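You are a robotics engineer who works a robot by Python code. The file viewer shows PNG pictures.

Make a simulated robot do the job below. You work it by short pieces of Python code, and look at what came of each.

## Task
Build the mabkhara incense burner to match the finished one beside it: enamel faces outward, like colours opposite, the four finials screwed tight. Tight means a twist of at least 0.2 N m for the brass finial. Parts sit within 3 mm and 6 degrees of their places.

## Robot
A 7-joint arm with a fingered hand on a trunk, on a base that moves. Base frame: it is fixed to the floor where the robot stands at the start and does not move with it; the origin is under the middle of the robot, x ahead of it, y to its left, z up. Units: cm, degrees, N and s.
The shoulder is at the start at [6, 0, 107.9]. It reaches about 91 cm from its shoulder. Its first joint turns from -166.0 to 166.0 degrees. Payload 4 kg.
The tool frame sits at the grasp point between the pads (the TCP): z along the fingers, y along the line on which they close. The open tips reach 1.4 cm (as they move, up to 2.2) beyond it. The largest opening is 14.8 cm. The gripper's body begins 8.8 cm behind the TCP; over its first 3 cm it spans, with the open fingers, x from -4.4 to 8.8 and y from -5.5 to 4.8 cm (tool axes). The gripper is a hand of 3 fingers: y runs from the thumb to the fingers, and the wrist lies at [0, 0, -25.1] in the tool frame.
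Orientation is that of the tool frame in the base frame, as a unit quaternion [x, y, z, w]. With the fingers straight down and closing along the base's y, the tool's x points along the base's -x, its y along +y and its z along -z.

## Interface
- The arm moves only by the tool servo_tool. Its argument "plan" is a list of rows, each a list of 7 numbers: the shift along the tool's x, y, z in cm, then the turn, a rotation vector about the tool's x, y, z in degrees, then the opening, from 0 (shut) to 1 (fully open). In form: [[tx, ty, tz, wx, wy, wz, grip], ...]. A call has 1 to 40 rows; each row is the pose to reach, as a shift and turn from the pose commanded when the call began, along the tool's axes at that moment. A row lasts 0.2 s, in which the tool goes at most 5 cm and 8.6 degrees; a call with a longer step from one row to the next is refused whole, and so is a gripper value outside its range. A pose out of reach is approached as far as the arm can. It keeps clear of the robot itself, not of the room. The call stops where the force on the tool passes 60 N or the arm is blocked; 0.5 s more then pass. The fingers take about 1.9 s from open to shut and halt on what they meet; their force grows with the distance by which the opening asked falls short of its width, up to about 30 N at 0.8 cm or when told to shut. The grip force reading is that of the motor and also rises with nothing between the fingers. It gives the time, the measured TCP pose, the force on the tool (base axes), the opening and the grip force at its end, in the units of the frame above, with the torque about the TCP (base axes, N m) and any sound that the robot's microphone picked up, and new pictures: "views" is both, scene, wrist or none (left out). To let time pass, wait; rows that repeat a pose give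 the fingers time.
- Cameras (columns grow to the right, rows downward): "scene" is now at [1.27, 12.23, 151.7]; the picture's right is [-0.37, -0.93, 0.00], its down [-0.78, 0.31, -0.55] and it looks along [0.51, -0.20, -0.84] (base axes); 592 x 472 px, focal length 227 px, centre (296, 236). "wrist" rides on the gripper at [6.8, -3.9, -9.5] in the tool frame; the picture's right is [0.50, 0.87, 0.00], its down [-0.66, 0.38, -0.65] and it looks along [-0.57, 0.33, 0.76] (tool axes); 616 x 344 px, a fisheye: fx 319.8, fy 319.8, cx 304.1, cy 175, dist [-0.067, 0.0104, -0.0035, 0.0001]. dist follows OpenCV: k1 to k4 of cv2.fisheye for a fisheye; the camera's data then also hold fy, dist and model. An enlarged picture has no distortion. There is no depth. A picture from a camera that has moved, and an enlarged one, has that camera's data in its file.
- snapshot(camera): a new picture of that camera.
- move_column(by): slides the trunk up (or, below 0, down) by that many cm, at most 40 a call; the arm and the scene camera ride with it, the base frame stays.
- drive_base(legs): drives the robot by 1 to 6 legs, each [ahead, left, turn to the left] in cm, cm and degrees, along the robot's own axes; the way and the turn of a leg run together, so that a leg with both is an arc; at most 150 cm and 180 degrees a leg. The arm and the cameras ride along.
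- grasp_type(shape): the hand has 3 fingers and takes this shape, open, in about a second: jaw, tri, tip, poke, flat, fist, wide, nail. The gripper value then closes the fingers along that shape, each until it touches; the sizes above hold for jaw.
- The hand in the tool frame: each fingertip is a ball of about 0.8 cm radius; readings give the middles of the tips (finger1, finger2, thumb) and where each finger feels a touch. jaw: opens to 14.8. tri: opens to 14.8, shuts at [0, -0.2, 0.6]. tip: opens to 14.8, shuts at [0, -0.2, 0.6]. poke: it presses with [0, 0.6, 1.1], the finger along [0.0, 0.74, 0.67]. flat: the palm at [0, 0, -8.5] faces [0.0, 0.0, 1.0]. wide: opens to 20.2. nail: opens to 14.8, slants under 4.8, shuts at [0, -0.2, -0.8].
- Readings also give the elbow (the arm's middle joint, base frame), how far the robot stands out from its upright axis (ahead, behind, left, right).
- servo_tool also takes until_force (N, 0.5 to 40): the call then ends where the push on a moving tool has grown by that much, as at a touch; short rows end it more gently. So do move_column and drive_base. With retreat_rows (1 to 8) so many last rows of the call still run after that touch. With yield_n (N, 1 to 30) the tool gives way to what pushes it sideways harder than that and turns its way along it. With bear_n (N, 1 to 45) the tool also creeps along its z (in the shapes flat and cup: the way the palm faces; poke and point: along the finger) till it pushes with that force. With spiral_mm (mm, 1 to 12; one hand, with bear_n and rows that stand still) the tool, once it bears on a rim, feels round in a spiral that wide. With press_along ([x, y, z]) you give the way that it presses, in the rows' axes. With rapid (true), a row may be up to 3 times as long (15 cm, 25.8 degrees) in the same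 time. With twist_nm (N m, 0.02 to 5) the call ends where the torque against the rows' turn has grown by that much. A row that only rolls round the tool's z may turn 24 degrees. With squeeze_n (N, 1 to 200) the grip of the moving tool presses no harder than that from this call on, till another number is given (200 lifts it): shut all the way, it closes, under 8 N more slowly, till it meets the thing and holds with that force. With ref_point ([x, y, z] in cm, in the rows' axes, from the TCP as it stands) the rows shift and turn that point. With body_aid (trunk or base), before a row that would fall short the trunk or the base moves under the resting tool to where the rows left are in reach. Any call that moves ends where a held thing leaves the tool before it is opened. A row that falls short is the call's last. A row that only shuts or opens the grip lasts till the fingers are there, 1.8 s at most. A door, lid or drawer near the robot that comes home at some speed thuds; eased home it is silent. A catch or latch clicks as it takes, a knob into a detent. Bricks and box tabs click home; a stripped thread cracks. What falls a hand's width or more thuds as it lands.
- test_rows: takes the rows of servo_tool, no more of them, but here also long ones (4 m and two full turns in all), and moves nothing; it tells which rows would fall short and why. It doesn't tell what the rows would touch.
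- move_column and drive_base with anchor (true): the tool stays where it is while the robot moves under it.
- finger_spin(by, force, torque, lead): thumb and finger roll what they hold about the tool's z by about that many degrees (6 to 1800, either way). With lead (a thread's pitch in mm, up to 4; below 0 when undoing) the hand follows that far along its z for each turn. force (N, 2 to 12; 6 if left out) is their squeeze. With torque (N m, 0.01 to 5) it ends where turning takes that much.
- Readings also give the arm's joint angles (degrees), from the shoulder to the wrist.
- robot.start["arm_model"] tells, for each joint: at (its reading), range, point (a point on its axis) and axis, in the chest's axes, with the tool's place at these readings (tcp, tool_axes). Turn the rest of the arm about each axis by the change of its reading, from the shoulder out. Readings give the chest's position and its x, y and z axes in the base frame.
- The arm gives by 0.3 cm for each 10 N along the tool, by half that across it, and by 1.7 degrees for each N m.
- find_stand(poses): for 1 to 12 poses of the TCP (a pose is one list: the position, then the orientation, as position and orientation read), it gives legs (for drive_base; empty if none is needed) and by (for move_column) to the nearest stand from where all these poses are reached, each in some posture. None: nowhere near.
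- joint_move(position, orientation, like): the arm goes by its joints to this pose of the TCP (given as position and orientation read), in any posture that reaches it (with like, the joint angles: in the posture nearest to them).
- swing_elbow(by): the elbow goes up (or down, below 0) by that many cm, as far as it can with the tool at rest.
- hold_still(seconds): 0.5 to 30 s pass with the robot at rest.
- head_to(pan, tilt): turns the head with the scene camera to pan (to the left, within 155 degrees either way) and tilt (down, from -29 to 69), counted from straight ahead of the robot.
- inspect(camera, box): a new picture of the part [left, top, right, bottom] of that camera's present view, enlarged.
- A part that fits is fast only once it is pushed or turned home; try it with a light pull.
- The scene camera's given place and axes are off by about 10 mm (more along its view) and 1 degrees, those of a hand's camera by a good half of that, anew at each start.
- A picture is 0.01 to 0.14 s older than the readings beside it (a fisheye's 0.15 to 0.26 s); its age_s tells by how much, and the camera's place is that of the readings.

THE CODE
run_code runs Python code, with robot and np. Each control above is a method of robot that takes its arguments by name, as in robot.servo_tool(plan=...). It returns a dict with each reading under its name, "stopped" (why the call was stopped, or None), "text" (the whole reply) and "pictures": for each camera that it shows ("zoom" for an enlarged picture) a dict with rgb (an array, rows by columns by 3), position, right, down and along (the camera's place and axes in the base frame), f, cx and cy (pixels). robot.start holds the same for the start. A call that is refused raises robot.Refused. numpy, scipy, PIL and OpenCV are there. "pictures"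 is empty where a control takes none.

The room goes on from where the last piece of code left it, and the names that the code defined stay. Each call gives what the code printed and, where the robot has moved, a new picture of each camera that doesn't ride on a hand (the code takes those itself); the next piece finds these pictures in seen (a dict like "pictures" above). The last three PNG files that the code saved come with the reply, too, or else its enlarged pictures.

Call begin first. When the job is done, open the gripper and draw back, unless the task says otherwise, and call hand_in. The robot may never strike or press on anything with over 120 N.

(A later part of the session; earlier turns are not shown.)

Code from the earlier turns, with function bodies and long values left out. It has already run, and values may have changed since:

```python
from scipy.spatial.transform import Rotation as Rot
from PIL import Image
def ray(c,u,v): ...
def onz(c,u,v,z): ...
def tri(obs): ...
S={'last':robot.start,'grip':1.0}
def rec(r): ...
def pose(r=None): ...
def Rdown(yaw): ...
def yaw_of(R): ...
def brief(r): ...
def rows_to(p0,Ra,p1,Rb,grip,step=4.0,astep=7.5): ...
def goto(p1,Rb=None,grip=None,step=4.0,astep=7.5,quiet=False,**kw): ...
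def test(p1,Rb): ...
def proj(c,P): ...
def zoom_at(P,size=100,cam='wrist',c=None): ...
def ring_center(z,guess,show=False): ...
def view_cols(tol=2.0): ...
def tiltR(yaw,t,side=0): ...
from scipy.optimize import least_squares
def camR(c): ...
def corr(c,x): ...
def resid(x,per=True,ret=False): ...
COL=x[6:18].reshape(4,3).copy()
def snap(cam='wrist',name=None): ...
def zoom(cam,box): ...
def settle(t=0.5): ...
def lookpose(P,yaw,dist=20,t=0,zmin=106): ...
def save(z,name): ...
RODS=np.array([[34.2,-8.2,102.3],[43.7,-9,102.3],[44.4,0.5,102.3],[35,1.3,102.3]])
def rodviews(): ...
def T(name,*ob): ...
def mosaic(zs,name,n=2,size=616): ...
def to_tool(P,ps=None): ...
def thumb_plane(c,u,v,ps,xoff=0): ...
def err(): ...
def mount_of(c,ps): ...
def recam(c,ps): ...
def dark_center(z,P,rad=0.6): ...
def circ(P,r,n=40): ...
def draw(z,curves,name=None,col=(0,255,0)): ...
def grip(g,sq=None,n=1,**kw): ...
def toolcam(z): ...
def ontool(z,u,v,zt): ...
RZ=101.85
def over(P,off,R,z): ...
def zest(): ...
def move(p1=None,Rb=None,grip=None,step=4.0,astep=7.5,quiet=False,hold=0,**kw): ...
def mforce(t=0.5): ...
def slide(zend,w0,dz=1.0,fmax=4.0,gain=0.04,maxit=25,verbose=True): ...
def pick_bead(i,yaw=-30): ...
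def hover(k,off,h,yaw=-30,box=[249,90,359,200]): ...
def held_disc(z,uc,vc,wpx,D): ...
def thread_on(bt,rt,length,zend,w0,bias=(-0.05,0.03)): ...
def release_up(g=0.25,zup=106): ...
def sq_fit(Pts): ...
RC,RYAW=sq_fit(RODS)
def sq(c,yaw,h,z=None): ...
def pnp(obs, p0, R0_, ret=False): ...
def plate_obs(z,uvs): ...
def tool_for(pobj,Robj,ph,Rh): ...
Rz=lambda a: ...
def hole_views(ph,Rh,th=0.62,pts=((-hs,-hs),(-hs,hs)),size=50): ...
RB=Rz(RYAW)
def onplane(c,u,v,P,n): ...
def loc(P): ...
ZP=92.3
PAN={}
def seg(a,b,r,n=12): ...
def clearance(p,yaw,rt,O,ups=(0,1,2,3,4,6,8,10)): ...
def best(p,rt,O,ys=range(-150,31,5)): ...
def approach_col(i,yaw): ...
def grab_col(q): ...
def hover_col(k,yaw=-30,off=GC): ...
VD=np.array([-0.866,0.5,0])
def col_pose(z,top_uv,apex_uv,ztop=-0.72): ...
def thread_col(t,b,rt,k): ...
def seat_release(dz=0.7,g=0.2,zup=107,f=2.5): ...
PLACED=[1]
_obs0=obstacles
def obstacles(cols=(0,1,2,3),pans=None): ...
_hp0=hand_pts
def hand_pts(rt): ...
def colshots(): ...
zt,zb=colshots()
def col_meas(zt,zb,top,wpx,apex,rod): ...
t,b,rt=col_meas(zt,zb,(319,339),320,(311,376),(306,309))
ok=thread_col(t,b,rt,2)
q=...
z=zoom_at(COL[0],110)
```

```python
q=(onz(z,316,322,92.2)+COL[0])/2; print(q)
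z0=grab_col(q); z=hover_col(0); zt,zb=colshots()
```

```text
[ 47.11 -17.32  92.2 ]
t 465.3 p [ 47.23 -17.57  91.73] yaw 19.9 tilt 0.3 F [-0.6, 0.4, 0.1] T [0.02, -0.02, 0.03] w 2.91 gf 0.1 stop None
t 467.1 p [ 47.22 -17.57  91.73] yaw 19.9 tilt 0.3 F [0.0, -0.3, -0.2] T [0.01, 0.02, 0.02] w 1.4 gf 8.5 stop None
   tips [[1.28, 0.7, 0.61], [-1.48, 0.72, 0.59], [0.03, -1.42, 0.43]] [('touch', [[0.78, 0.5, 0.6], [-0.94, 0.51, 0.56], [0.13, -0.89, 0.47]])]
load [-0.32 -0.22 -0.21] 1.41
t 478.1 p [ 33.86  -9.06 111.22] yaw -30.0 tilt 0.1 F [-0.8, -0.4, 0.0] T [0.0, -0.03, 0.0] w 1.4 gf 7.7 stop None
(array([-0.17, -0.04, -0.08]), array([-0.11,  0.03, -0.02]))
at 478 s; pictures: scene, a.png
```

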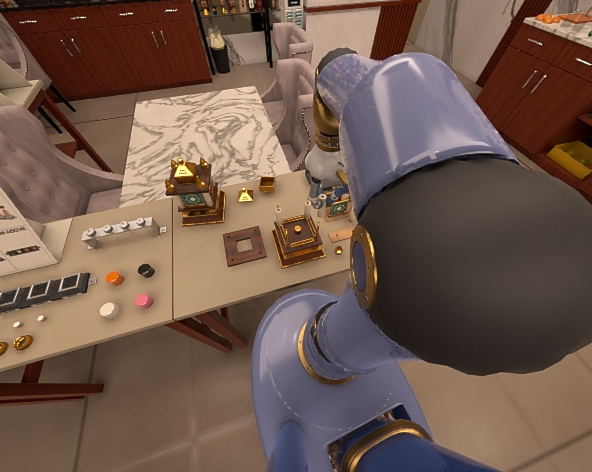

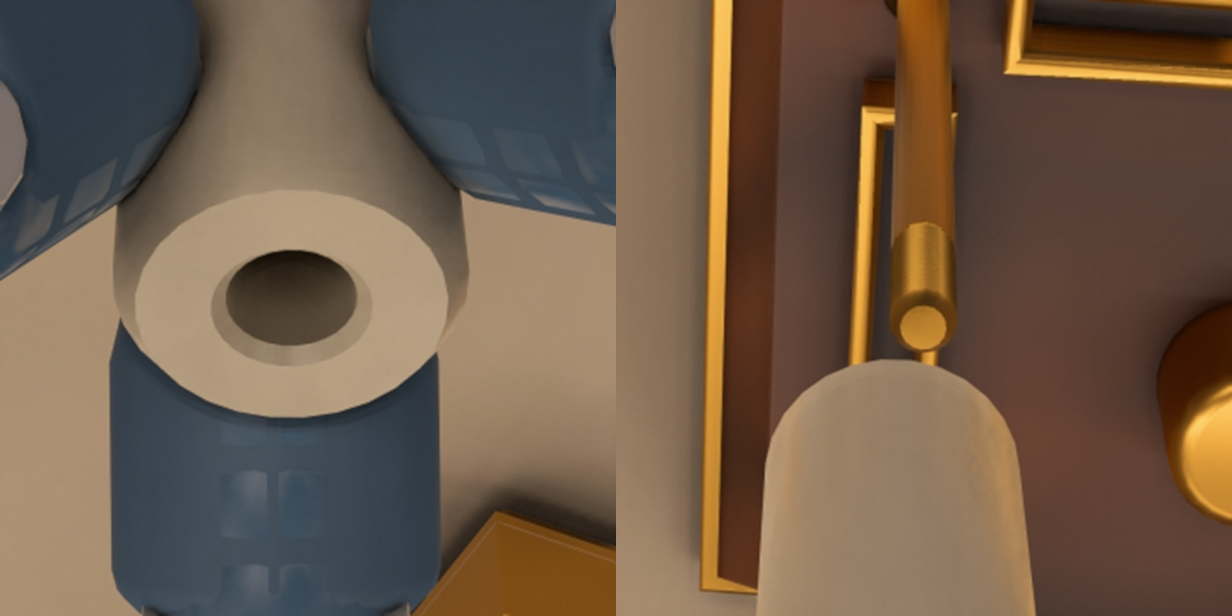

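```python
def approach_col(i,yaw):
    P=COL[i]; R=Rdown(yaw); p=S['cmd'][0]
    if p[2]<106: move([p[0],p[1],107],quiet=True)
    move([P[0],P[1],107],R,grip=0.2,quiet=True); grip(0.2); move([P[0],P[1],P[2]+4],quiet=True); move([P[0],P[1],P[2]+3],quiet=True); settle(); print(err())
    return zoom_at(P,110),P.copy()
t,b,rt=col_meas(zt,zb,(291.5,307),312,(276,359),(307,327))
ok=thread_col(t,b,rt,0); print(ok)
if ok:
    seat_release(); PLACED.append(0); settle(); save(zoom_at(RODS[0]-[0,0,6],150),'b.png')
    z,q=approach_col(3,-95); draw(z,[circ(q,0.84)],'a.png'); snap('wrist','w.png')
```

```text
top [-0.08  0.12 -0.49] [ 0.05  0.05 -0.66] bot [-0.07 -0.04  6.54] rod [-0.06  0.22  9.41] [ 34.12  -8.99 101.85]
shift [0.05 0.21 0.  ]
t 482.4 p [ 33.94  -8.8  107.36] yaw -30.0 tilt 0.2 F [-0.3, -0.3, -0.5] T [0.0, 0.02, -0.01] w 1.35 gf 7.6 stop None
depth 1.0330362562049515
t 484.2 p [ 33.97  -9.05 105.54] yaw -30.0 tilt 0.1 F [0.2, 0.6, -0.3] T [0.03, -0.01, -0.01] w 1.46 gf 8.2 stop None
  z 105.52 xy [34.14 -8.92] F [-0.12  0.66 -0.13]
  z 104.63 xy [34.13 -8.89] F [-0.03 -0.16  0.56]
  z 103.51 xy [34.13 -8.89] F [ 0.12  0.01 -0.76]
  z 102.58 xy [34.13 -8.89] F [-1.85  0.12 -0.16]
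  z 101.50 xy [34.06 -8.89] F [-0.79  0.09  0.11]
  z 100.56 xy [34.03 -8.88] F [-0.25  0.01 -0.14]
  z 99.58 xy [34.03 -8.88] F [-0.16  0.08 -0.48]
  z 99.35 xy [34.03 -8.88] F [-0.03 -0.04  0.26]
True
t 496.3 p [34.06 -8.94 99.14] yaw -30.0 tilt 0.0 F [0.7, 1.4, 1.7] T [0.01, 0.01, -0.01] w 1.46 gf 8.2 stop stopped in row 4: the force on the tool changed by as much as was asked; the commanded pose now lies on the row's line, as far along as the tool got
seat at 99.14 True
t 497.5 p [34.06 -8.95 99.11] yaw -30.0 tilt 0.1 F [0.2, -0.2, -0.1] T [0.0, 0.01, 0.02] w 3.05 gf 0.0 stop None
   tips [[2.02, 1.12, 0.64], [-1.96, 1.09, 0.53], [0.05, -2.2, 0.49]] []
t 504.5 p [ 41.19 -27.07 106.88] yaw -94.9 tilt 0.3 F [-0.3, -0.5, -0.9] T [0.0, 0.01, 0.04] w 3.11 gf 0.2 stop None
   tips [[2.02, 1.12, 0.64], [-1.96, 1.09, 0.53], [-0.04, -2.36, 0.52]] []
(array([-0.1 , -0.15, -0.09]), array([-0.17, -0.15,  0.06]))
at 507 s; pictures: scene, b.png, a.png, w.png
```

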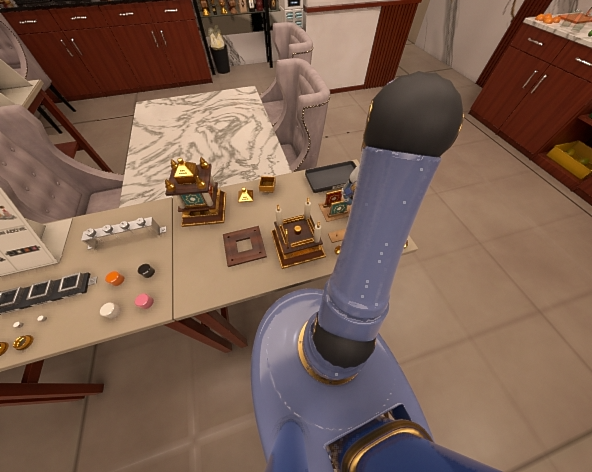

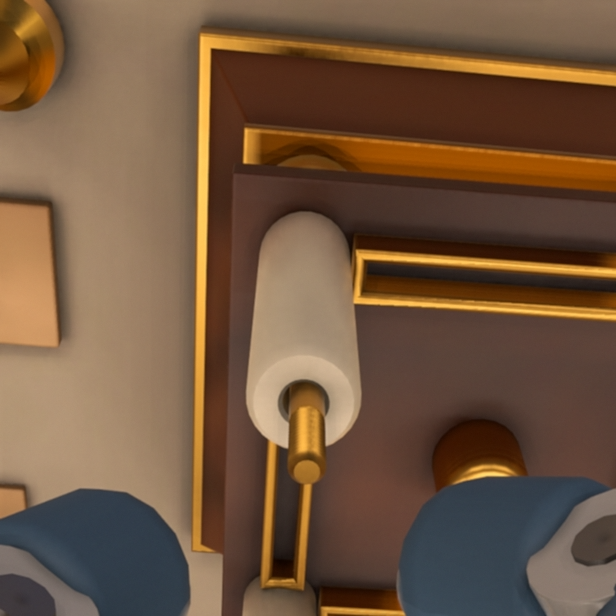

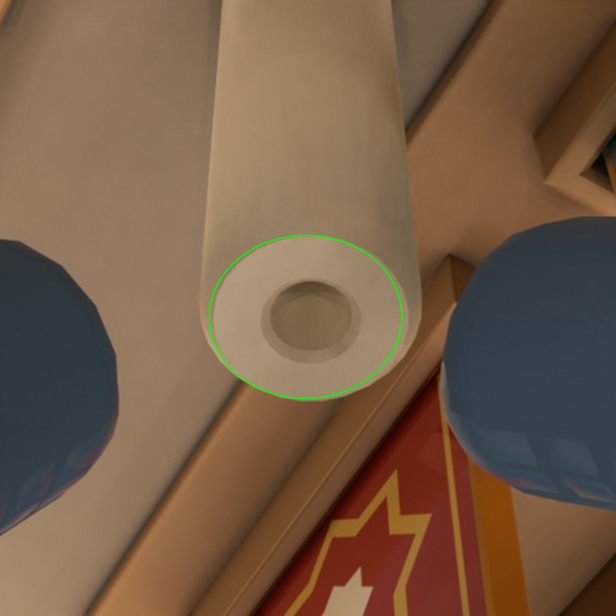

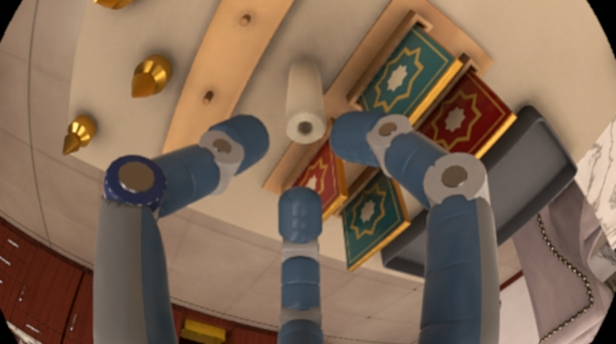

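```python
q=(onz(z,311,321,92.2)+COL[3])/2; print(q)
z0=grab_col(q); z=hover_col(3); zt,zb=colshots()
```

```text
[ 41.09 -26.75  92.19]
t 508.7 p [ 40.91 -26.79  91.48] yaw -94.9 tilt 0.2 F [0.3, -0.2, 0.1] T [-0.01, -0.04, -0.02] w 3.11 gf 0.0 stop None
t 510.5 p [ 40.91 -26.8   91.49] yaw -94.9 tilt 0.2 F [-0.2, 1.3, 0.1] T [0.0, 0.01, -0.04] w 1.7 gf 8.0 stop None
   tips [[1.25, 0.71, 0.63], [-1.27, 0.65, 0.45], [0.03, -1.47, 0.46]] [('touch', [[0.84, 0.62, 0.62], [-0.81, 0.54, 0.53], [0.11, -0.9, 0.49]])]
load [ 0.13  0.03 -0.43] 1.7
t 521.8 p [ 34.61   0.2  111.28] yaw -30.1 tilt 0.4 F [-0.5, 1.0, -1.2] T [0.02, 0.01, 0.01] w 1.76 gf 5.3 stop None
(array([-0.23,  0.1 , -0.02]), array([-0.39, -0.13, -0.13]))
at 522 s; pictures: scene, a.png
```

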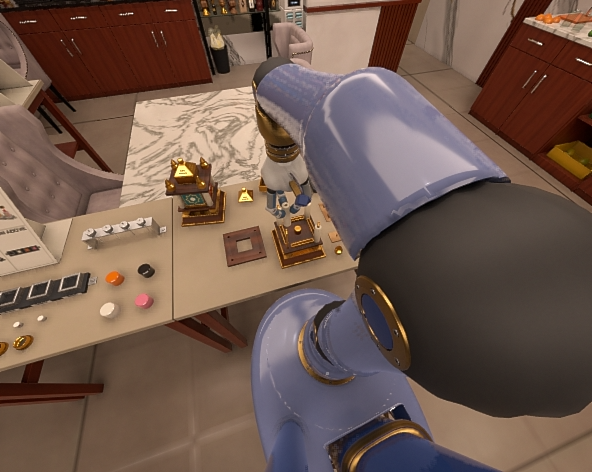

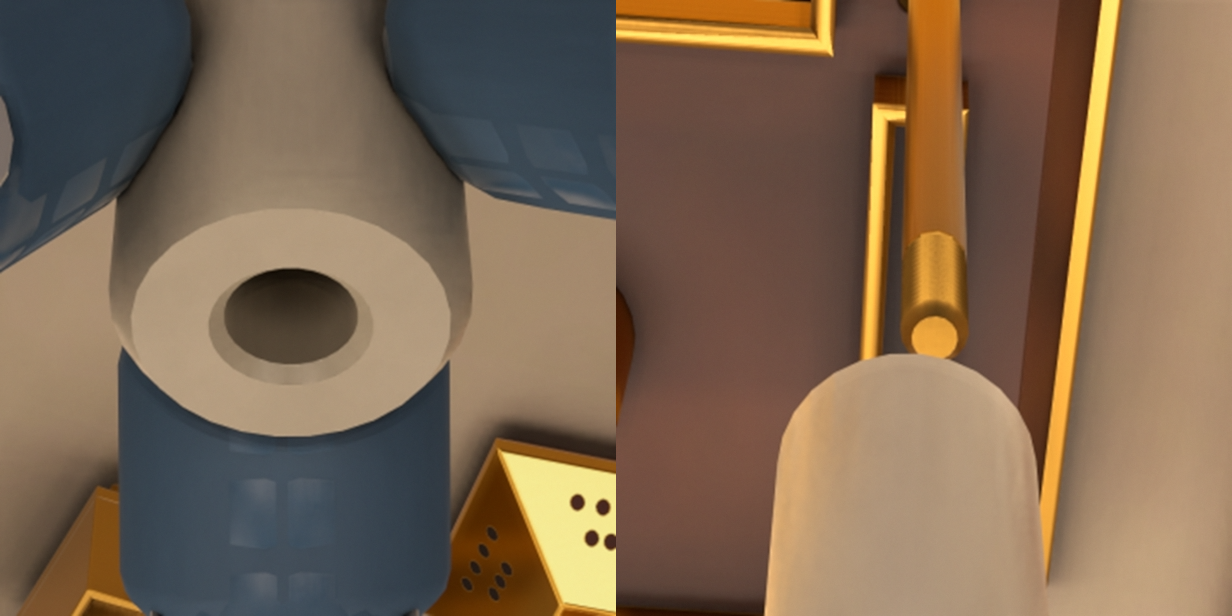

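```python
t,b,rt=col_meas(zt,zb,(291,326),318,(290,353),(318,337))
ok=thread_col(t,b,rt,3); print(ok)
if ok:
    seat_release(); PLACED.append(3); settle()
    p,R=lookpose([RC[0],RC[1],93.4],-35,28,t=25,zmin=109); print(p); move([p[0],p[1],110],quiet=True); grip(0.7); move(p,R); move(p+[0.1,0,0],quiet=True); settle()
    K1=zoom_at([RC[0],RC[1],94],200); save(K1,'a.png')
```

```text
top [-0.01  0.08 -0.73] [ 0.03  0.06 -0.78] bot [0.07 0.   6.42] rod [-0.11  0.35  9.44] [ 34.87   0.24 101.85]
shift [0.24 0.26 0.  ]
t 526.0 p [ 35.12   0.42 107.01] yaw -30.1 tilt 0.4 F [-1.1, -1.2, -0.3] T [0.0, 0.03, 0.02] w 1.57 gf 5.6 stop None
depth 1.2644333548361004
t 527.9 p [ 34.93   0.29 105.15] yaw -30.1 tilt 0.4 F [-0.3, -0.7, -0.1] T [-0.01, 0.0, -0.02] w 1.59 gf 6.0 stop None
  z 105.16 xy [35.02  0.33] F [-0.12 -0.32 -0.13]
  z 104.23 xy [35.02  0.33] F [-0.85 -0.15 -0.44]
  z 103.36 xy [34.99  0.33] F [-0.6   0.05  0.18]
  z 102.28 xy [34.97  0.33] F [-1.17 -0.09  0.39]
  z 101.41 xy [34.92  0.33] F [ 0.06 -0.52 -0.38]
  z 100.26 xy [34.92  0.33] F [-0.77 -0.64  0.25]
  z 99.20 xy [34.89  0.3 ] F [-0.22 -0.01 -0.39]
  z 98.92 xy [34.89  0.3 ] F [0.07 0.14 0.16]
True
t 539.8 p [35.    0.26 98.74] yaw -30.1 tilt 0.3 F [-0.5, 0.7, 1.2] T [0.04, 0.02, 0.04] w 1.62 gf 7.9 stop stopped in row 3: the force on the tool changed by as much as was asked; the commanded pose now lies on the row's line, as far along as the tool got
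seat at 98.74 True
t 541.1 p [35.01  0.26 98.71] yaw -30.1 tilt 0.4 F [0.0, -0.2, 0.5] T [0.01, 0.02, -0.01] w 2.86 gf 0.1 stop None
   tips [[1.93, 1.17, 0.6], [-1.97, 1.15, 0.62], [0.08, -2.23, 0.6]] []
[ 34.27  -4.38 109.  ]
t 548.1 p [ 34.06  -4.29 110.11] yaw -30.3 tilt 0.3 F [-0.3, 0.5, 0.7] T [0.03, 0.03, 0.0] w 10.26 gf 0.1 stop None
   tips [[5.07, 2.93, 0.58], [-5.11, 3.05, 0.59], [0.03, -5.92, 0.53]] []
t 549.3 p [ 34.12  -4.29 109.02] yaw -32.5 tilt 25.1 F [0.4, -0.3, 0.1] T [-0.01, 0.01, 0.0] w 10.26 gf 0.1 stop None
at 550 s; pictures: scene, a.png
```

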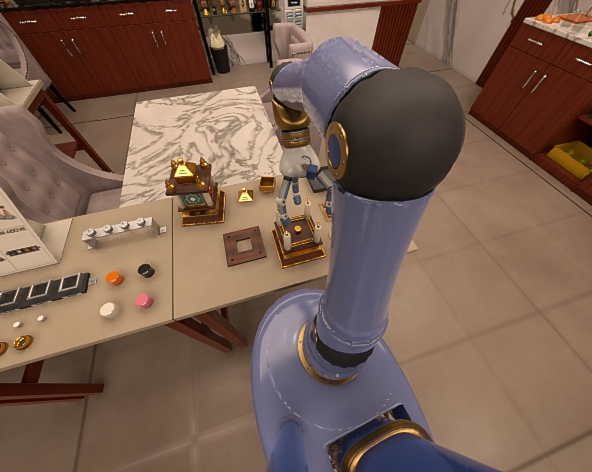

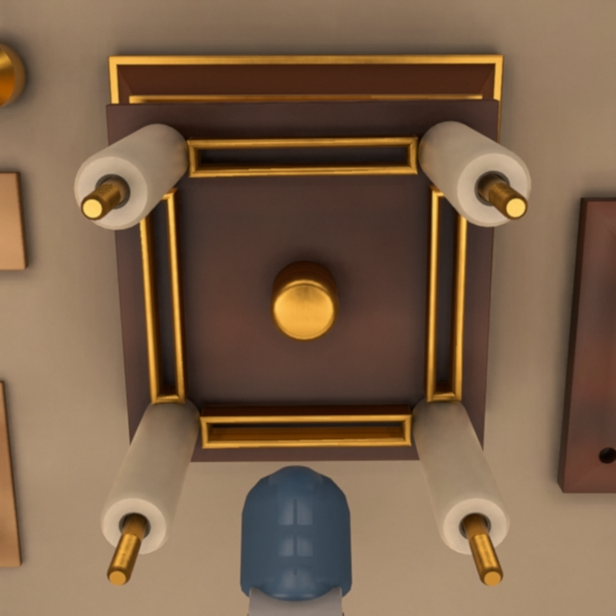

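```python
ZS=93.37
rt_=np.array([onz(K1,*uv,RZ+0.03) for uv in ((93,208),(117,578),(492,578),(515,207))]); c_,y_=sq_fit(rt_); print('rods',c_,y_,np.linalg.norm(rt_-np.roll(rt_,1,0),axis=1))
Rl=Rz(y_).inv()
for n,uvs in (('near',((189,140),(417,138),(416,173),(190,175))),('far',((201,417),(412,415),(411,446),(202,448))),('right',((176,190),(153,401),(185,401))),('left',((432,188),(428,401),(461,400))),('knob',((303,309),))):
    print(n,[Rl.apply(onz(K1,*uv,ZS if n!='knob' else 94.35)-c_)[:2] for uv in uvs])
ks=zoom_at(RC+RB.apply([-4.6,0,0])-[0,0,8.5],90); save(ks,'b.png')
def approach_pan(n,yaw):
    A,B=PAN[n]; P=(A+B)/2; P[2]=92.35; R=Rdown(yaw); p=S['cmd'][0]
    y0=yaw_of(S['cmd'][1]); y0=y0-360 if y0>60 else y0
    move([p[0],p[1],max(p[2],108)],Rdown(y0),quiet=True)
    q=over(P,[0,-0.3],R,107)
    if abs(y0-yaw)>150: move([(p[0]+q[0])/2,(p[1]+q[1])/2,108],Rdown((y0+yaw)/2),grip=0.24,quiet=True)
    move(q,R,grip=0.24,quiet=True); grip(0.24); q[2]=P[2]+4; move(q,quiet=True); q[2]=P[2]+3; move(q,quiet=True); settle(); print(err(),S['last']['joint angles'])
    return zoom_at(P-[0,0,1.5],190)
z=approach_pan('teal_front',-95); draw(z,[np.array(PAN['teal_front'])],'a.png')
```

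```text
rods [ 39.03  -4.8  101.88] -4.833920571472662 [9.17 9.21 9.2  9.2 ]
near [array([-5.14, -3.56]), array([-5.18,  3.43]), array([-4.11,  3.43]), array([-4.06, -3.56])]
far [array([ 4.06, -3.5 ]), array([3.98, 3.55]), array([5.11, 3.55]), array([ 5.19, -3.5 ])]
right [array([-3.59, -4.02]), array([ 3.48, -5.08]), array([ 3.48, -4.01])]
left [array([-3.64,  3.94]), array([3.48, 4.07]), array([3.45, 5.16])]
knob [array([-0.01, -0.07])]
t 554.1 p [ 45.62 -23.53 106.98] yaw -95.2 tilt 0.4 F [0.2, -0.5, -0.3] T [-0.01, 0.02, -0.04] w 3.54 gf 0.0 stop None
   tips [[2.16, 1.35, 0.48], [-2.23, 1.31, 0.62], [0.02, -2.61, 0.58]] []
(array([0.04, 0.03, 0.07]), array([-0.32,  0.01, -0.11])) [30.5, 25.7, 0.1, 100.5, -0.4, 53.8, -25.0]
at 556 s; pictures: scene, b.png, a.png
```

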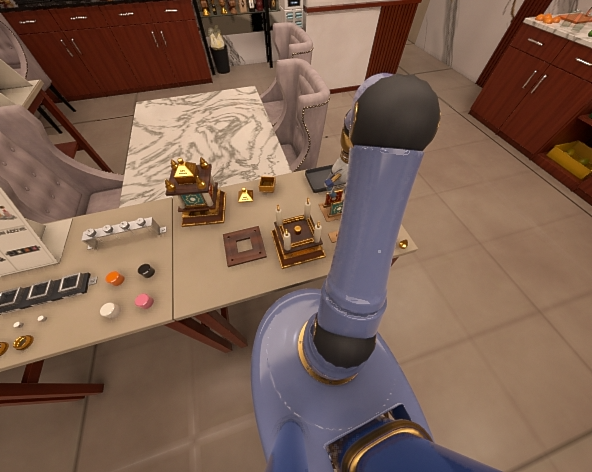

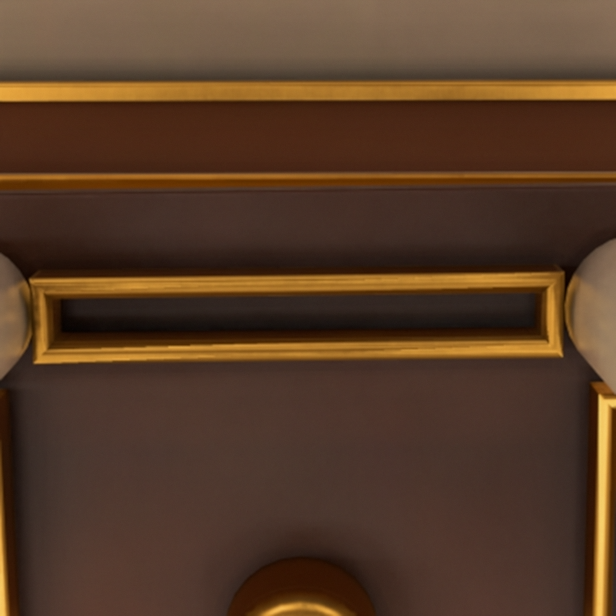

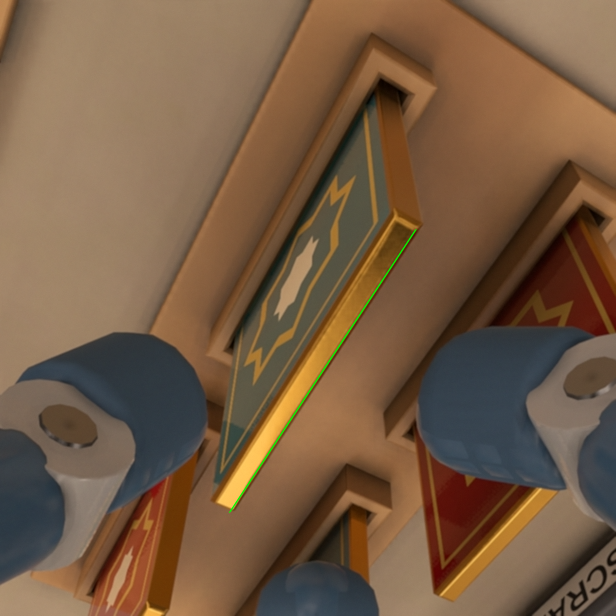

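```python
def pan_center(z,uvs):
    a=np.array([onz(z,*uv,92.35) for uv in uvs]); b=np.array([onz(recam(z,S['cmd']),*uv,92.35) for uv in uvs]); m=(a+b)/2
    d=(m[0]+m[1]-m[2]-m[3])/2; print('centre',a.mean(0),b.mean(0),'len',np.linalg.norm(d),'az',np.degrees(np.arctan2(d[1],d[0])),'thick',np.linalg.norm(m[0]-m[1])); return m.mean(0)
def grab_pan(P):
    R=S['cmd'][1]; p=over(P,[0.05,-0.25],R,P[2]-0.65)
    r=move(p,step=0.8,until_force=3); assert not r['stopped']
    grip(0,sq=14,n=4); print('F',mforce()); z0=zoom('wrist',[204,20,404,260])
    r=move(p+[0,0,2.2],step=0.4,quiet=False,until_force=5); print('F',mforce())
    if r['stopped']: return z0,None
    move(p+[0,0,10],step=2.5,quiet=True,until_force=4); print('load',mforce(1),S['last']['grip_width'],S['last']['fingertips'])
    move([p[0],p[1],111],quiet=True); settle(); return z0,zoom('wrist',[204,20,404,260])
P=pan_center(z,[(394,214),(419,228),(213,500),(232,511)])
z0,z=grab_pan(P); mosaic([z0,z],'a.png')
```

```text
centre [ 45.31 -23.41  92.35] [ 45.43 -23.24  92.35] len 6.2253187296470225 az 85.00116648291076 thick 0.4290073622159837
t 558.3 p [ 45.66 -23.48  91.57] yaw -95.1 tilt 0.4 F [0.0, -0.4, -0.2] T [0.03, 0.02, 0.0] w 3.59 gf 0.0 stop None
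t 560.4 p [ 45.65 -23.47  91.57] yaw -95.1 tilt 0.3 F [0.9, -0.1, -0.1] T [0.01, 0.0, -0.04] w 0.56 gf 13.7 stop None
   tips [[0.55, 0.42, 0.54], [-0.55, 0.3, 0.48], [-0.03, -1.24, 0.52]] [('touch', [None, None, [-0.02, -0.72, 0.51]])]
F [-0.22 -0.35 -0.22]
t 562.6 p [ 45.7  -23.44  94.08] yaw -95.1 tilt 0.3 F [0.0, -1.0, -0.5] T [0.02, 0.01, 0.0] w 0.55 gf 13.7 stop None
F [-0.07 -0.44 -0.91]
load [ 0.28  0.3  -0.81] 0.55 [[0.55, 0.42, 0.54], [-0.55, 0.3, 0.48], [-0.03, -1.24, 0.52]]
at 569 s; pictures: scene, a.png
```

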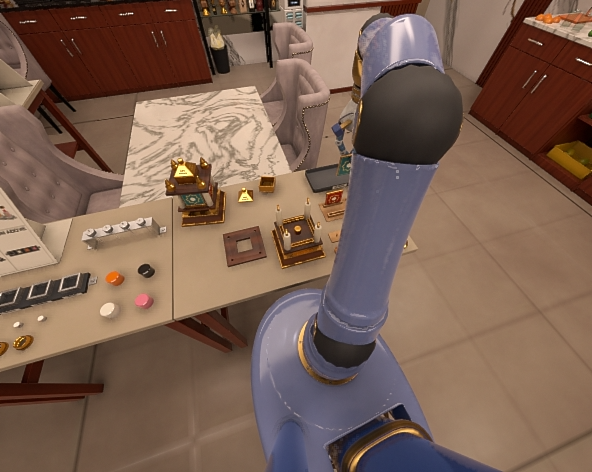

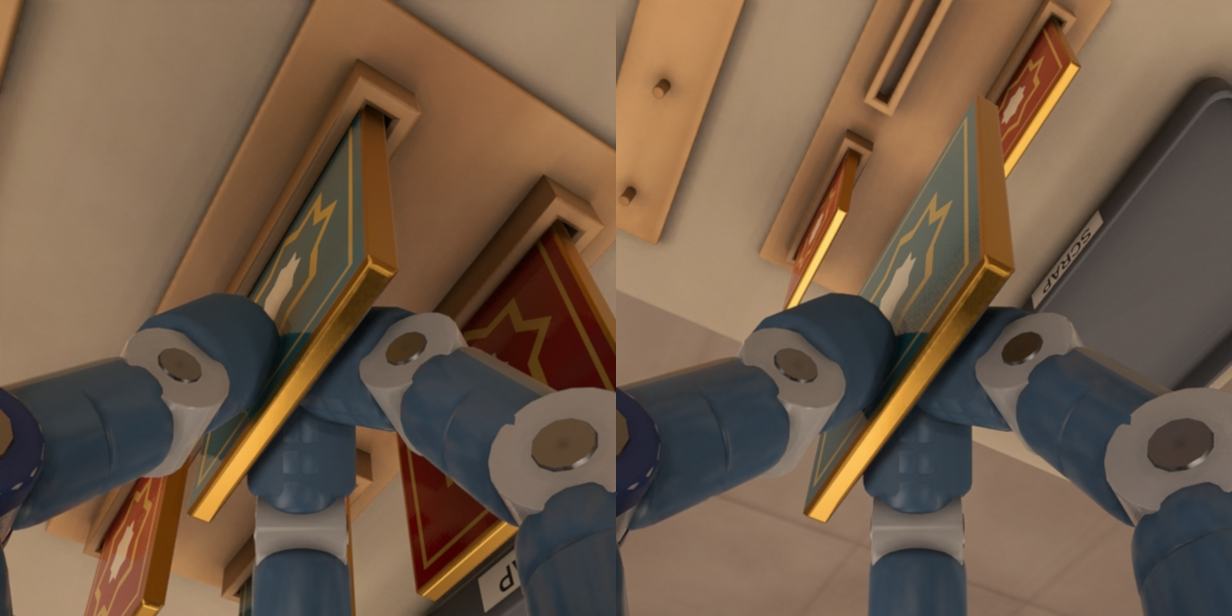

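```python
PW,PT=6.3,0.42
def pan_pts(H): return np.array([(PW/2,-PT/2,0),(PW/2,PT/2,0),(-PW/2,-PT/2,0),(-PW/2,PT/2,0),(PW/2,-PT/2,H),(PW/2,PT/2,H)])
def pan_fit(z,uvs,H=None):
    c=toolcam(z)
    def f(x):
        h=H or x[6]; R=Rot.from_rotvec(x[3:6]); r=(proj(c,x[:3]+R.apply(pan_pts(h)))-np.array(uvs)).ravel()
        return np.r_[r,x[4]*60,(x[6]-6.9)*0.1]
    s=least_squares(f,[0,-0.4,-0.7,0,0,0,6.9]); x=s.x; print('fit',x[:3],np.degrees(x[3:6]),'H',H or x[6],'rms',np.sqrt(np.mean(s.fun**2)))
    return x[:3],Rot.from_rotvec(x[3:6])
uv=[(367,256),(399,271),(188,513),(210,522),(361,96),(381,107)]
pan_fit(z,uv); pp,Rp=pan_fit(z,uv,6.9)
SLOT={'near':(RC+RB.apply([-4.6,-0.03,0]),-90),'left':(RC+RB.apply([-0.03,4.57,0]),-180),'far':(RC+RB.apply([4.58,0,0]),-270),'right':(RC+RB.apply([-0.03,-4.57,0]),0)}
PH=6.9
def pan_target(slot,zb,pp,Rp):
    c,yw=SLOT[slot]; Robj=Rdown(RYAW+0.1+yw); return tool_for([c[0],c[1],zb+PH],Robj,pp,Rp)
def slot_curves(slot):
    c,yw=SLOT[slot]; R=Rz(RYAW+yw); c=np.array([c[0],c[1],ZS]); return [c+R.apply([[-a,-b,0],[a,-b,0],[a,b,0],[-a,b,0],[-a,-b,0]]) for a,b in ((3.525,0.55),)]
p,R=pan_target('near',ZS+10.5,pp,Rp); move(p,R,step=3)
p,R=pan_target('near',ZS+3,pp,Rp); move(p,R,step=1.5,until_force=3); p,R=pan_target('near',ZS+2,pp,Rp); move(p,R,step=1,until_force=3); settle(); print(err())
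z=zoom('wrist',[204,20,404,260]); im=draw(z,slot_curves('near')); im=draw({**toolcam(z),'rgb':im},[pp+Rp.apply(pan_pts(PH)[[4,0,2,3,1,5,4]])],'a.png',col=(255,0,0))
zb=zoom('wrist',[254,10,364,120]); save(zb,'b.png'); save(zoom_at(SLOT['near'][0]-[0,0,6],60,cam='scene'),'c.png')
```

```text
fit [ 0.34 -0.61 -0.81] [-1.19  2.38 -0.79] H 5.972658056279639 rms 1.37629577975374
fit [ 0.21 -0.53 -0.59] [-2.46  0.73 -0.17] H 6.9 rms 1.4932430613496703
t 571.3 p [ 35.02  -4.69 110.35] yaw -95.2 tilt 2.3 F [0.9, -0.8, -0.9] T [0.03, 0.01, 0.01] w 0.55 gf 14.4 stop None
t 574.6 p [ 34.96  -4.74 102.86] yaw -95.1 tilt 2.6 F [0.2, -0.3, -1.9] T [0.0, -0.03, 0.03] w 0.55 gf 13.9 stop None
t 575.4 p [ 34.77  -4.71 101.84] yaw -95.1 tilt 2.6 F [0.5, 0.0, -0.8] T [-0.03, 0.01, 0.02] w 0.55 gf 13.7 stop None
(array([-0.15, -0.06,  0.14]), array([-0.18, -0.05,  0.01]))
at 576 s; pictures: scene, a.png, b.png, c.png
```

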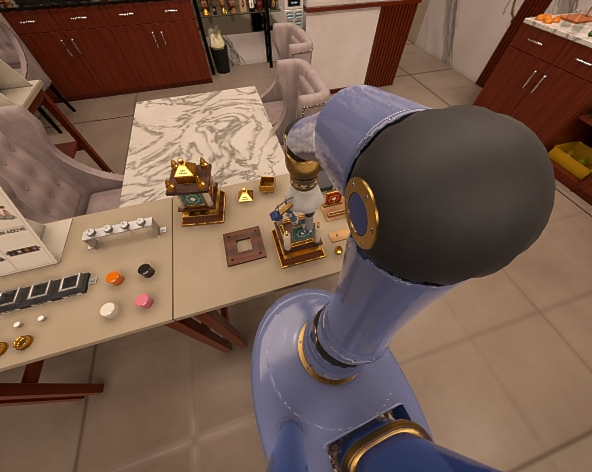

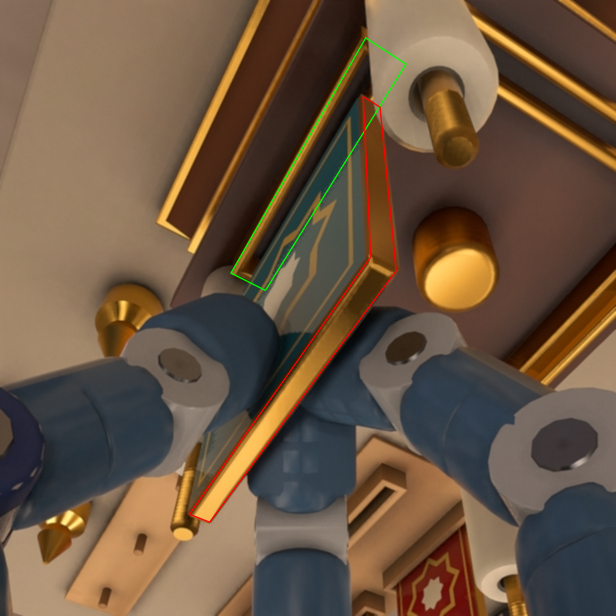

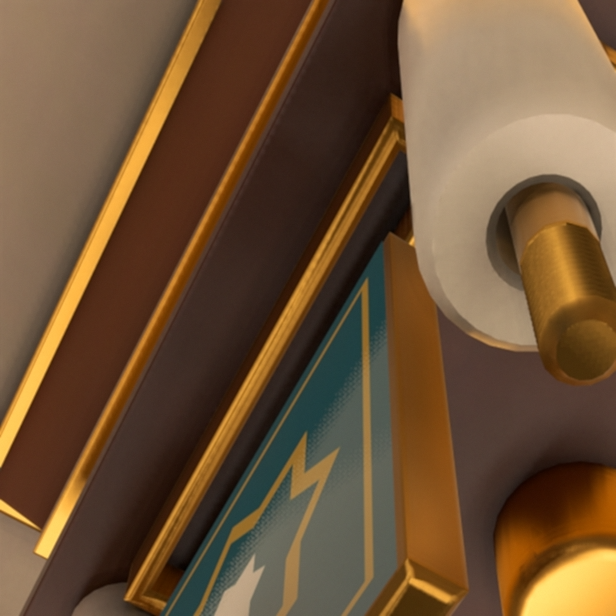

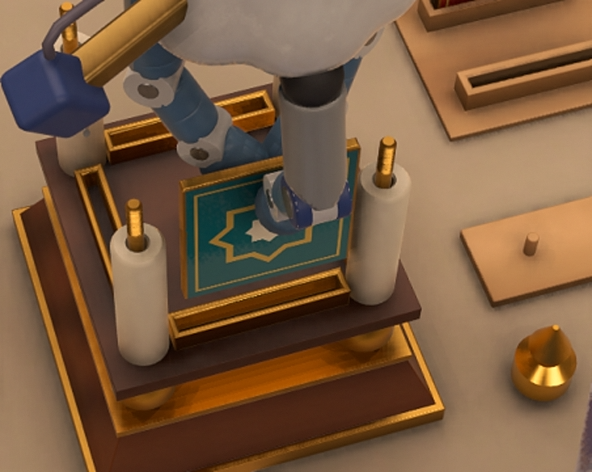

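```python
sc=zoom_at(SLOT['near'][0]-[0,0,6],45,cam='scene'); save(sc,'a.png')
sc0=zoom_at(SLOT['near'][0]-[0,0,6],60,cam='scene')
def L(x,y,z): q=RC+RB.apply([x,y,0]); q[2]=z; return q
def fit_cam(obs,x0=np.zeros(6),sp=1.0,sa=1.0):
    def f(x): return np.r_[np.concatenate([(proj(corr(c,x),P)-np.array(uv))*2000/c['f']/1.5 for c,P,uv in obs]),(x[:3]-x0[:3])/sp,(x[3:]-x0[3:])/sa]
    s=least_squares(f,x0); print('cam',s.x,'rms',np.sqrt(np.mean(s.fun[:-6]**2))*1.5); return s.x
obs=[(sc0,RODS[3],(135,204)),(sc0,RODS[0],(388,141)),(sc0,RODS[2],(68,6)),(sc0,L(-5.15,3.5,ZS),(176,340)),(sc0,L(-5.15,-3.55,ZS),(350,290)),(sc0,L(-4.07,3.5,ZS),(168,317)),(sc0,L(-4.07,-3.55,ZS),(343,268)),(sc0,L(-6.17,6.13,ZP),(116,391)),(sc0,L(-6.17,-6.18,ZP),(421,308)),(sc0,L(6.13,6.13,ZP),(36,143))]
SE=fit_cam(obs); scc=corr(sc0,SE)
ps=pose(); 
def pan_fit2(z,uvs,scc,suv,ps):
    c=toolcam(z)
    def f(x):
        R=Rot.from_rotvec(x[3:6]); M=pan_pts(x[6]); r=(proj(c,x[:3]+R.apply(M))-np.array(uvs)).ravel()
        M2=np.array([M[0],M[2],M[4],[-PW/2,-PT/2,x[6]]]); W=ps[0]+x[7:10]+ps[1].apply(x[:3]+R.apply(M2))
        return np.r_[r,(proj(scc,W)-np.array(suv)).ravel(),x[7:10]/0.1]
    s=least_squares(f,[0,-0.4,-0.7,0,0,0,6.9,0,0,0]); x=s.x; print('fit',x[:3],np.degrees(x[3:6]),'H',x[6],x[7:],'rms',np.sqrt(np.mean(s.fun**2)))
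    R=Rot.from_rotvec(x[3:6]); print([loc(ps[0]+x[7:10]+ps[1].apply(x[:3]+R.apply([a,0,h]))) for a in (PW/2,-PW/2) for h in (0,x[6])])
    return x
x=pan_fit2(z,uv,scc,[(182,186),(361,144),(188,298),(350,256)],ps)
```

```text
cam [ 0.95 -0.74  0.72  0.3   0.39  0.7 ] rms 1.3927239357145702
fit [ 0.18 -0.51 -0.55] [-2.55  0.42  0.13] H 7.082830659164222 [ 0.08 -0.09  0.14] rms 1.4778124246689313
[array([ -4.63,   2.94, 102.49]), array([-4.61,  2.88, 95.41]), array([ -4.65,  -3.36, 102.54]), array([-4.63, -3.42, 95.46])]
at 576 s; pictures: a.png
```

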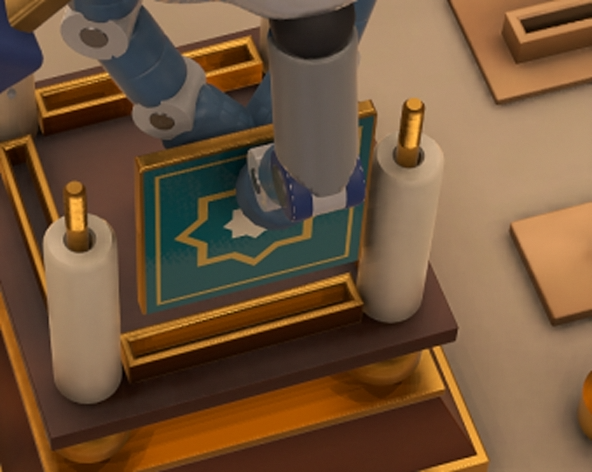

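```python
PH=7.0
p=S['cmd'][0]+RB.apply([0.0,0.2,0]); move(p-[0,0,1.5],step=0.5,until_force=3); settle()
s1=corr(zoom_at(SLOT['near'][0]-[0,0,6],45,cam='scene'),SE)
r=move(p-[0,0,2.8],step=0.12,until_force=3); print(mforce())
s2=corr(zoom_at(SLOT['near'][0]-[0,0,6],45,cam='scene'),SE); Image.fromarray(np.hstack([s1['rgb'],s2['rgb']])).save('a.png')
```

```text
t 577.2 p [ 34.83  -4.37 100.15] yaw -95.1 tilt 2.4 F [-0.6, 0.2, -0.5] T [0.0, 0.01, -0.02] w 0.55 gf 13.7 stop None
t 580.2 p [34.82 -4.59 98.98] yaw -95.1 tilt 2.6 F [0.1, -0.1, -0.2] T [0.01, -0.02, 0.02] w 0.55 gf 14.4 stop None
[ 0.13  0.08 -1.05]
at 581 s; pictures: scene, a.png
```

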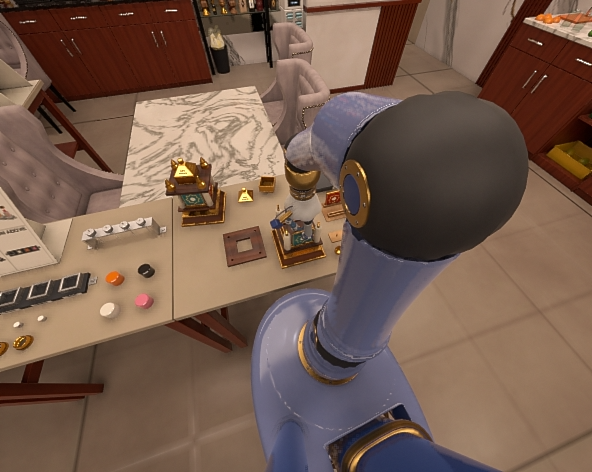

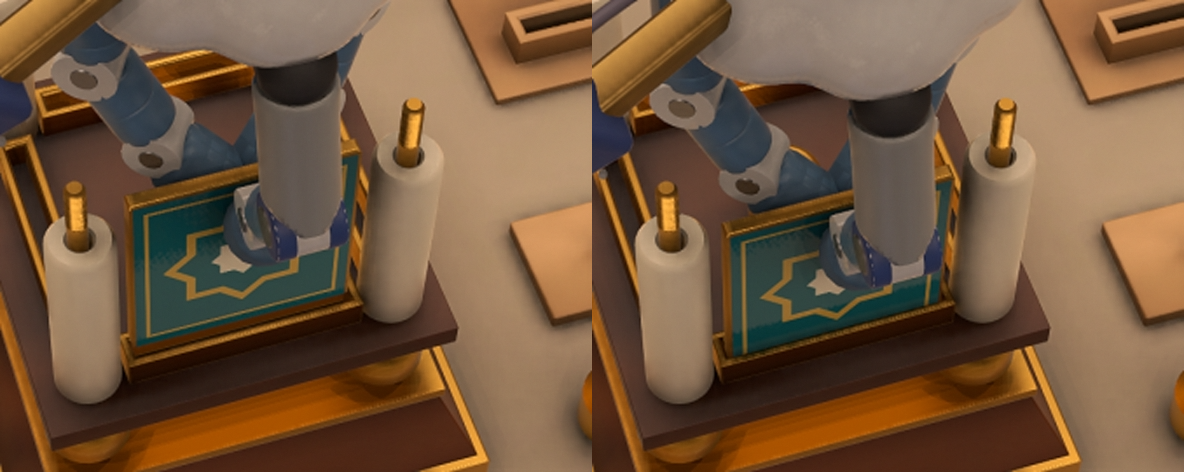

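```python
seat_release(dz=0.8,g=0.2,zup=107); settle(); save(zoom_at(SLOT['near'][0]-[0,0,6],60,cam='scene'),'b.png')
for n in PAN: PAN[n]=tuple(q+[-0.15,0.08,0] for q in PAN[n])
z=approach_pan('red_front',-95); draw(z,[np.array(PAN['red_front'])],'a.png')
```

```text
t 582.2 p [34.93 -4.5  98.57] yaw -95.1 tilt 2.6 F [-0.2, -0.3, -0.5] T [0.01, -0.01, -0.01] w 0.55 gf 13.6 stop stopped in row 5: the force on the tool changed by as much as was asked; the commanded pose now lies on the row's line, as far along as the tool got
seat at 98.57 True
t 583.6 p [34.78 -4.52 98.73] yaw -95.1 tilt 2.6 F [-0.5, -0.1, -0.9] T [-0.04, 0.02, 0.02] w 2.96 gf 0.0 stop None
   tips [[1.84, 1.13, 0.59], [-1.94, 1.05, 0.66], [-0.03, -2.32, 0.65]] []
t 591.6 p [ 44.28 -32.79 106.98] yaw -95.2 tilt 0.0 F [-0.8, -0.2, -0.6] T [0.01, 0.0, 0.02] w 3.6 gf 0.1 stop None
   tips [[2.15, 1.3, 0.61], [-2.18, 1.28, 0.65], [0.05, -2.59, 0.59]] []
(array([-0.05,  0.1 , -0.14]), array([-0.08, -0.08, -0.19])) [35.1, 32.8, -7.2, 89.0, 4.6, 58.3, -38.4]
at 594 s; pictures: scene, b.png, a.png
```

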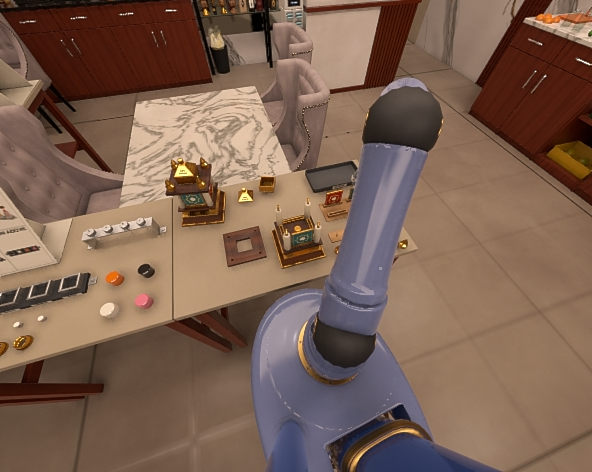

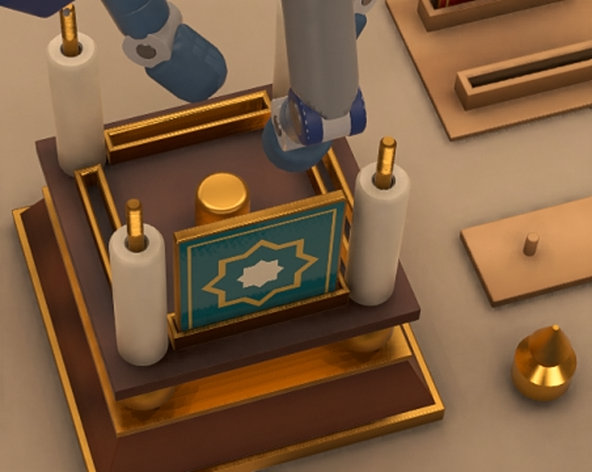

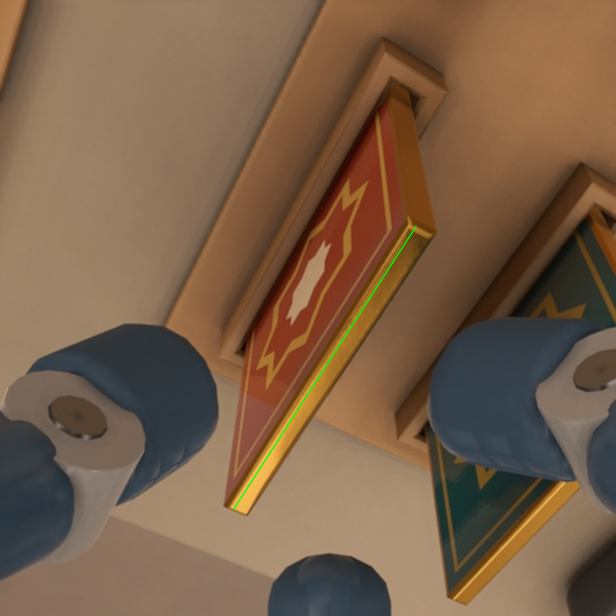

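```python
def grab_pan(P):
    R=S['cmd'][1]; p=over(P,[0.05,-0.45],R,P[2]-0.7)
    r=move(p,step=0.8,until_force=3); assert not r['stopped']
    grip(0,sq=14,n=4); print('F',mforce()); z0=zoom('wrist',[204,20,404,260])
    r=move(p+[0,0,2.2],step=0.4,quiet=False,until_force=5); print('F',mforce())
    if r['stopped']: return z0,None
    move(p+[0,0,10],step=2.5,quiet=True,until_force=4); print('load',mforce(1),S['last']['grip_width'],S['last']['fingertips'])
    move([p[0],p[1],111],quiet=True); settle(); return z0,zoom('wrist',[204,20,404,260])
P=pan_center(z,[(410,220),(436,234),(226,505),(248,515)])
z0,z=grab_pan(P)
p=S['cmd'][0]; move([SLOT['right'][0][0],SLOT['right'][0][1],111],Rdown(RYAW),step=3); settle()
z=zoom('wrist',[204,20,404,260]); zc=zoom('wrist',[290,35,380,150]); mosaic([z,zc],'a.png')
```

```text
centre [ 44.58 -32.82  92.35] [ 44.64 -32.85  92.35] len 6.279097830041868 az 85.01489636042655 thick 0.44561050051144235
t 595.7 p [ 45.05 -32.91  91.86] yaw -95.2 tilt 0.1 F [0.2, -0.1, 0.6] T [0.01, 0.03, -0.04] w 3.6 gf 0.1 stop None
t 597.8 p [ 45.04 -32.9   91.85] yaw -94.9 tilt 0.2 F [-0.3, -0.5, 0.1] T [-0.05, 0.03, 0.03] w 0.48 gf 14.0 stop None
   tips [[0.55, 0.45, 0.6], [-0.6, 0.39, 0.47], [-0.01, -1.07, 0.64]] [('touch', [None, None, [0.0, -0.58, 0.63]])]
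F [-0.56 -0.04  0.28]
t 600.0 p [ 44.99 -32.92  94.1 ] yaw -95.1 tilt 0.3 F [0.6, 0.7, -0.4] T [-0.01, 0.0, 0.01] w 0.48 gf 14.0 stop None
F [ 0.07 -0.04 -0.69]
load [ 0.24  0.04 -0.97] 0.48 [[0.55, 0.45, 0.6], [-0.6, 0.39, 0.47], [-0.01, -1.07, 0.64]]
t 609.5 p [ 38.33  -9.25 111.01] yaw -5.0 tilt 0.5 F [1.1, 0.3, -0.9] T [0.0, -0.01, -0.01] w 0.47 gf 13.7 stop None
at 610 s; pictures: scene, a.png
```

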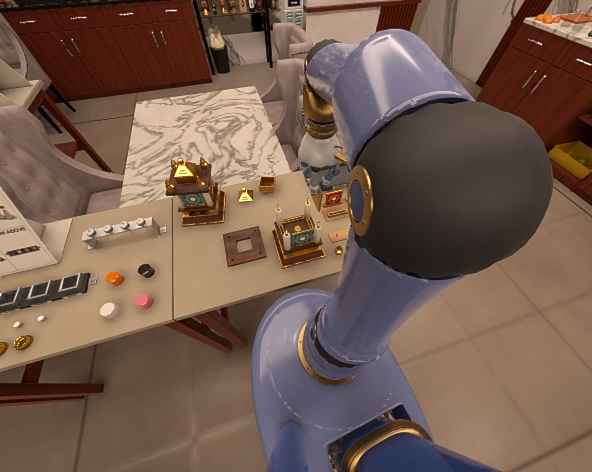

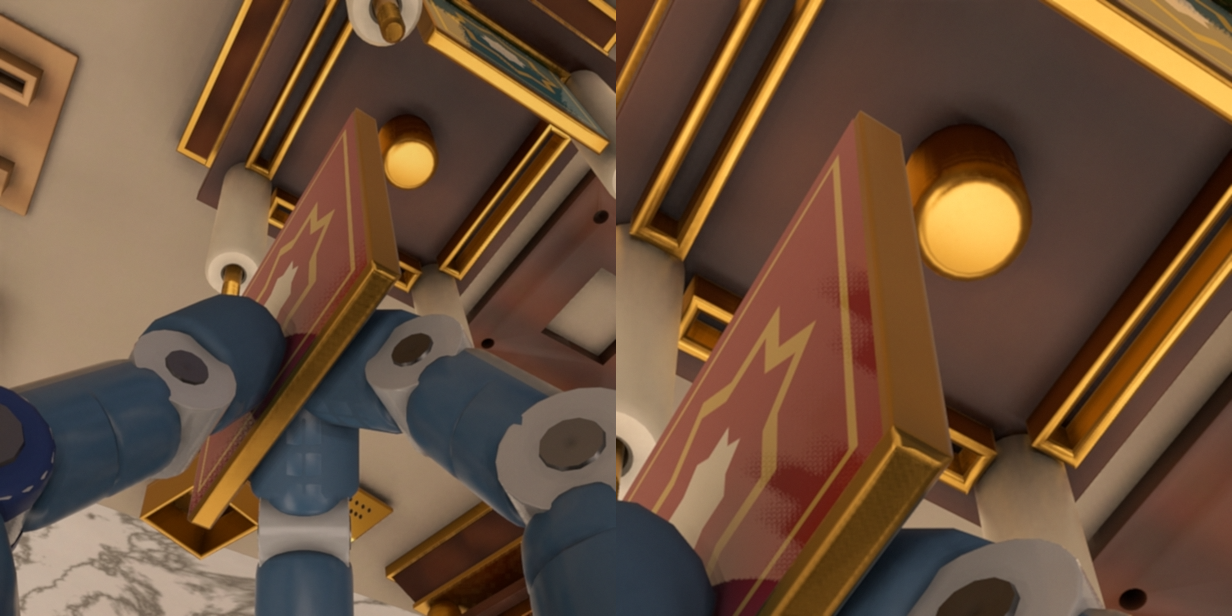

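```python
def conv(zc,z,uv): o,d=ray(toolcam(zc),*uv); return tuple(proj(toolcam(z),o+10*d))
def pan_meas(z,zc,near_top,far_top,near_bot):
    uv=[conv(zc,z,a) for a in near_top]+list(far_top)+[conv(zc,z,a) for a in near_bot]; return pan_fit(z,uv,PH)
def pan_hover(slot,pp,Rp):
    p,R=pan_target(slot,ZS+10.5,pp,Rp); move(p,R,step=3,quiet=True)
    p,R=pan_target(slot,ZS+2.5,pp,Rp); r=move(p,R,step=1.5,until_force=3,quiet=True); assert not r['stopped']
    p,R=pan_target(slot,ZS+1.2,pp,Rp); r=move(p,R,step=0.7,until_force=3); settle(); print(err())
    z=zoom('wrist',[234,20,374,160]); im=draw(z,slot_curves(slot)); im=draw({**toolcam(z),'rgb':im},[pp+Rp.apply(pan_pts(PH)[[4,0,2,3,1,5,4]])],col=(255,0,0))
    s_=corr(zoom_at(SLOT[slot][0]-[0,0,6],45,cam='scene'),SE); mosaic([im,z],'a.png'); draw(s_,slot_curves(slot),'b.png')
    return z,s_
pp,Rp=pan_meas(z,zc,[(272,427),(336,459)],[(189,521),(210,529)],[(244,110),(285,135)])
z,s_=pan_hover('right',pp,Rp)
```

```text
fit [ 0.11 -0.44 -0.58] [-2.29 -1.05  0.19] H 7.0 rms 1.448343102846183
t 615.2 p [ 38.49  -8.97 101.05] yaw -4.9 tilt 2.9 F [0.4, 0.4, -0.7] T [0.02, -0.05, -0.02] w 0.47 gf 13.6 stop None
(array([-0.2 , -0.08,  0.09]), array([-0.4 , -0.22, -0.05]))
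at 616 s; pictures: scene, a.png, b.png
```

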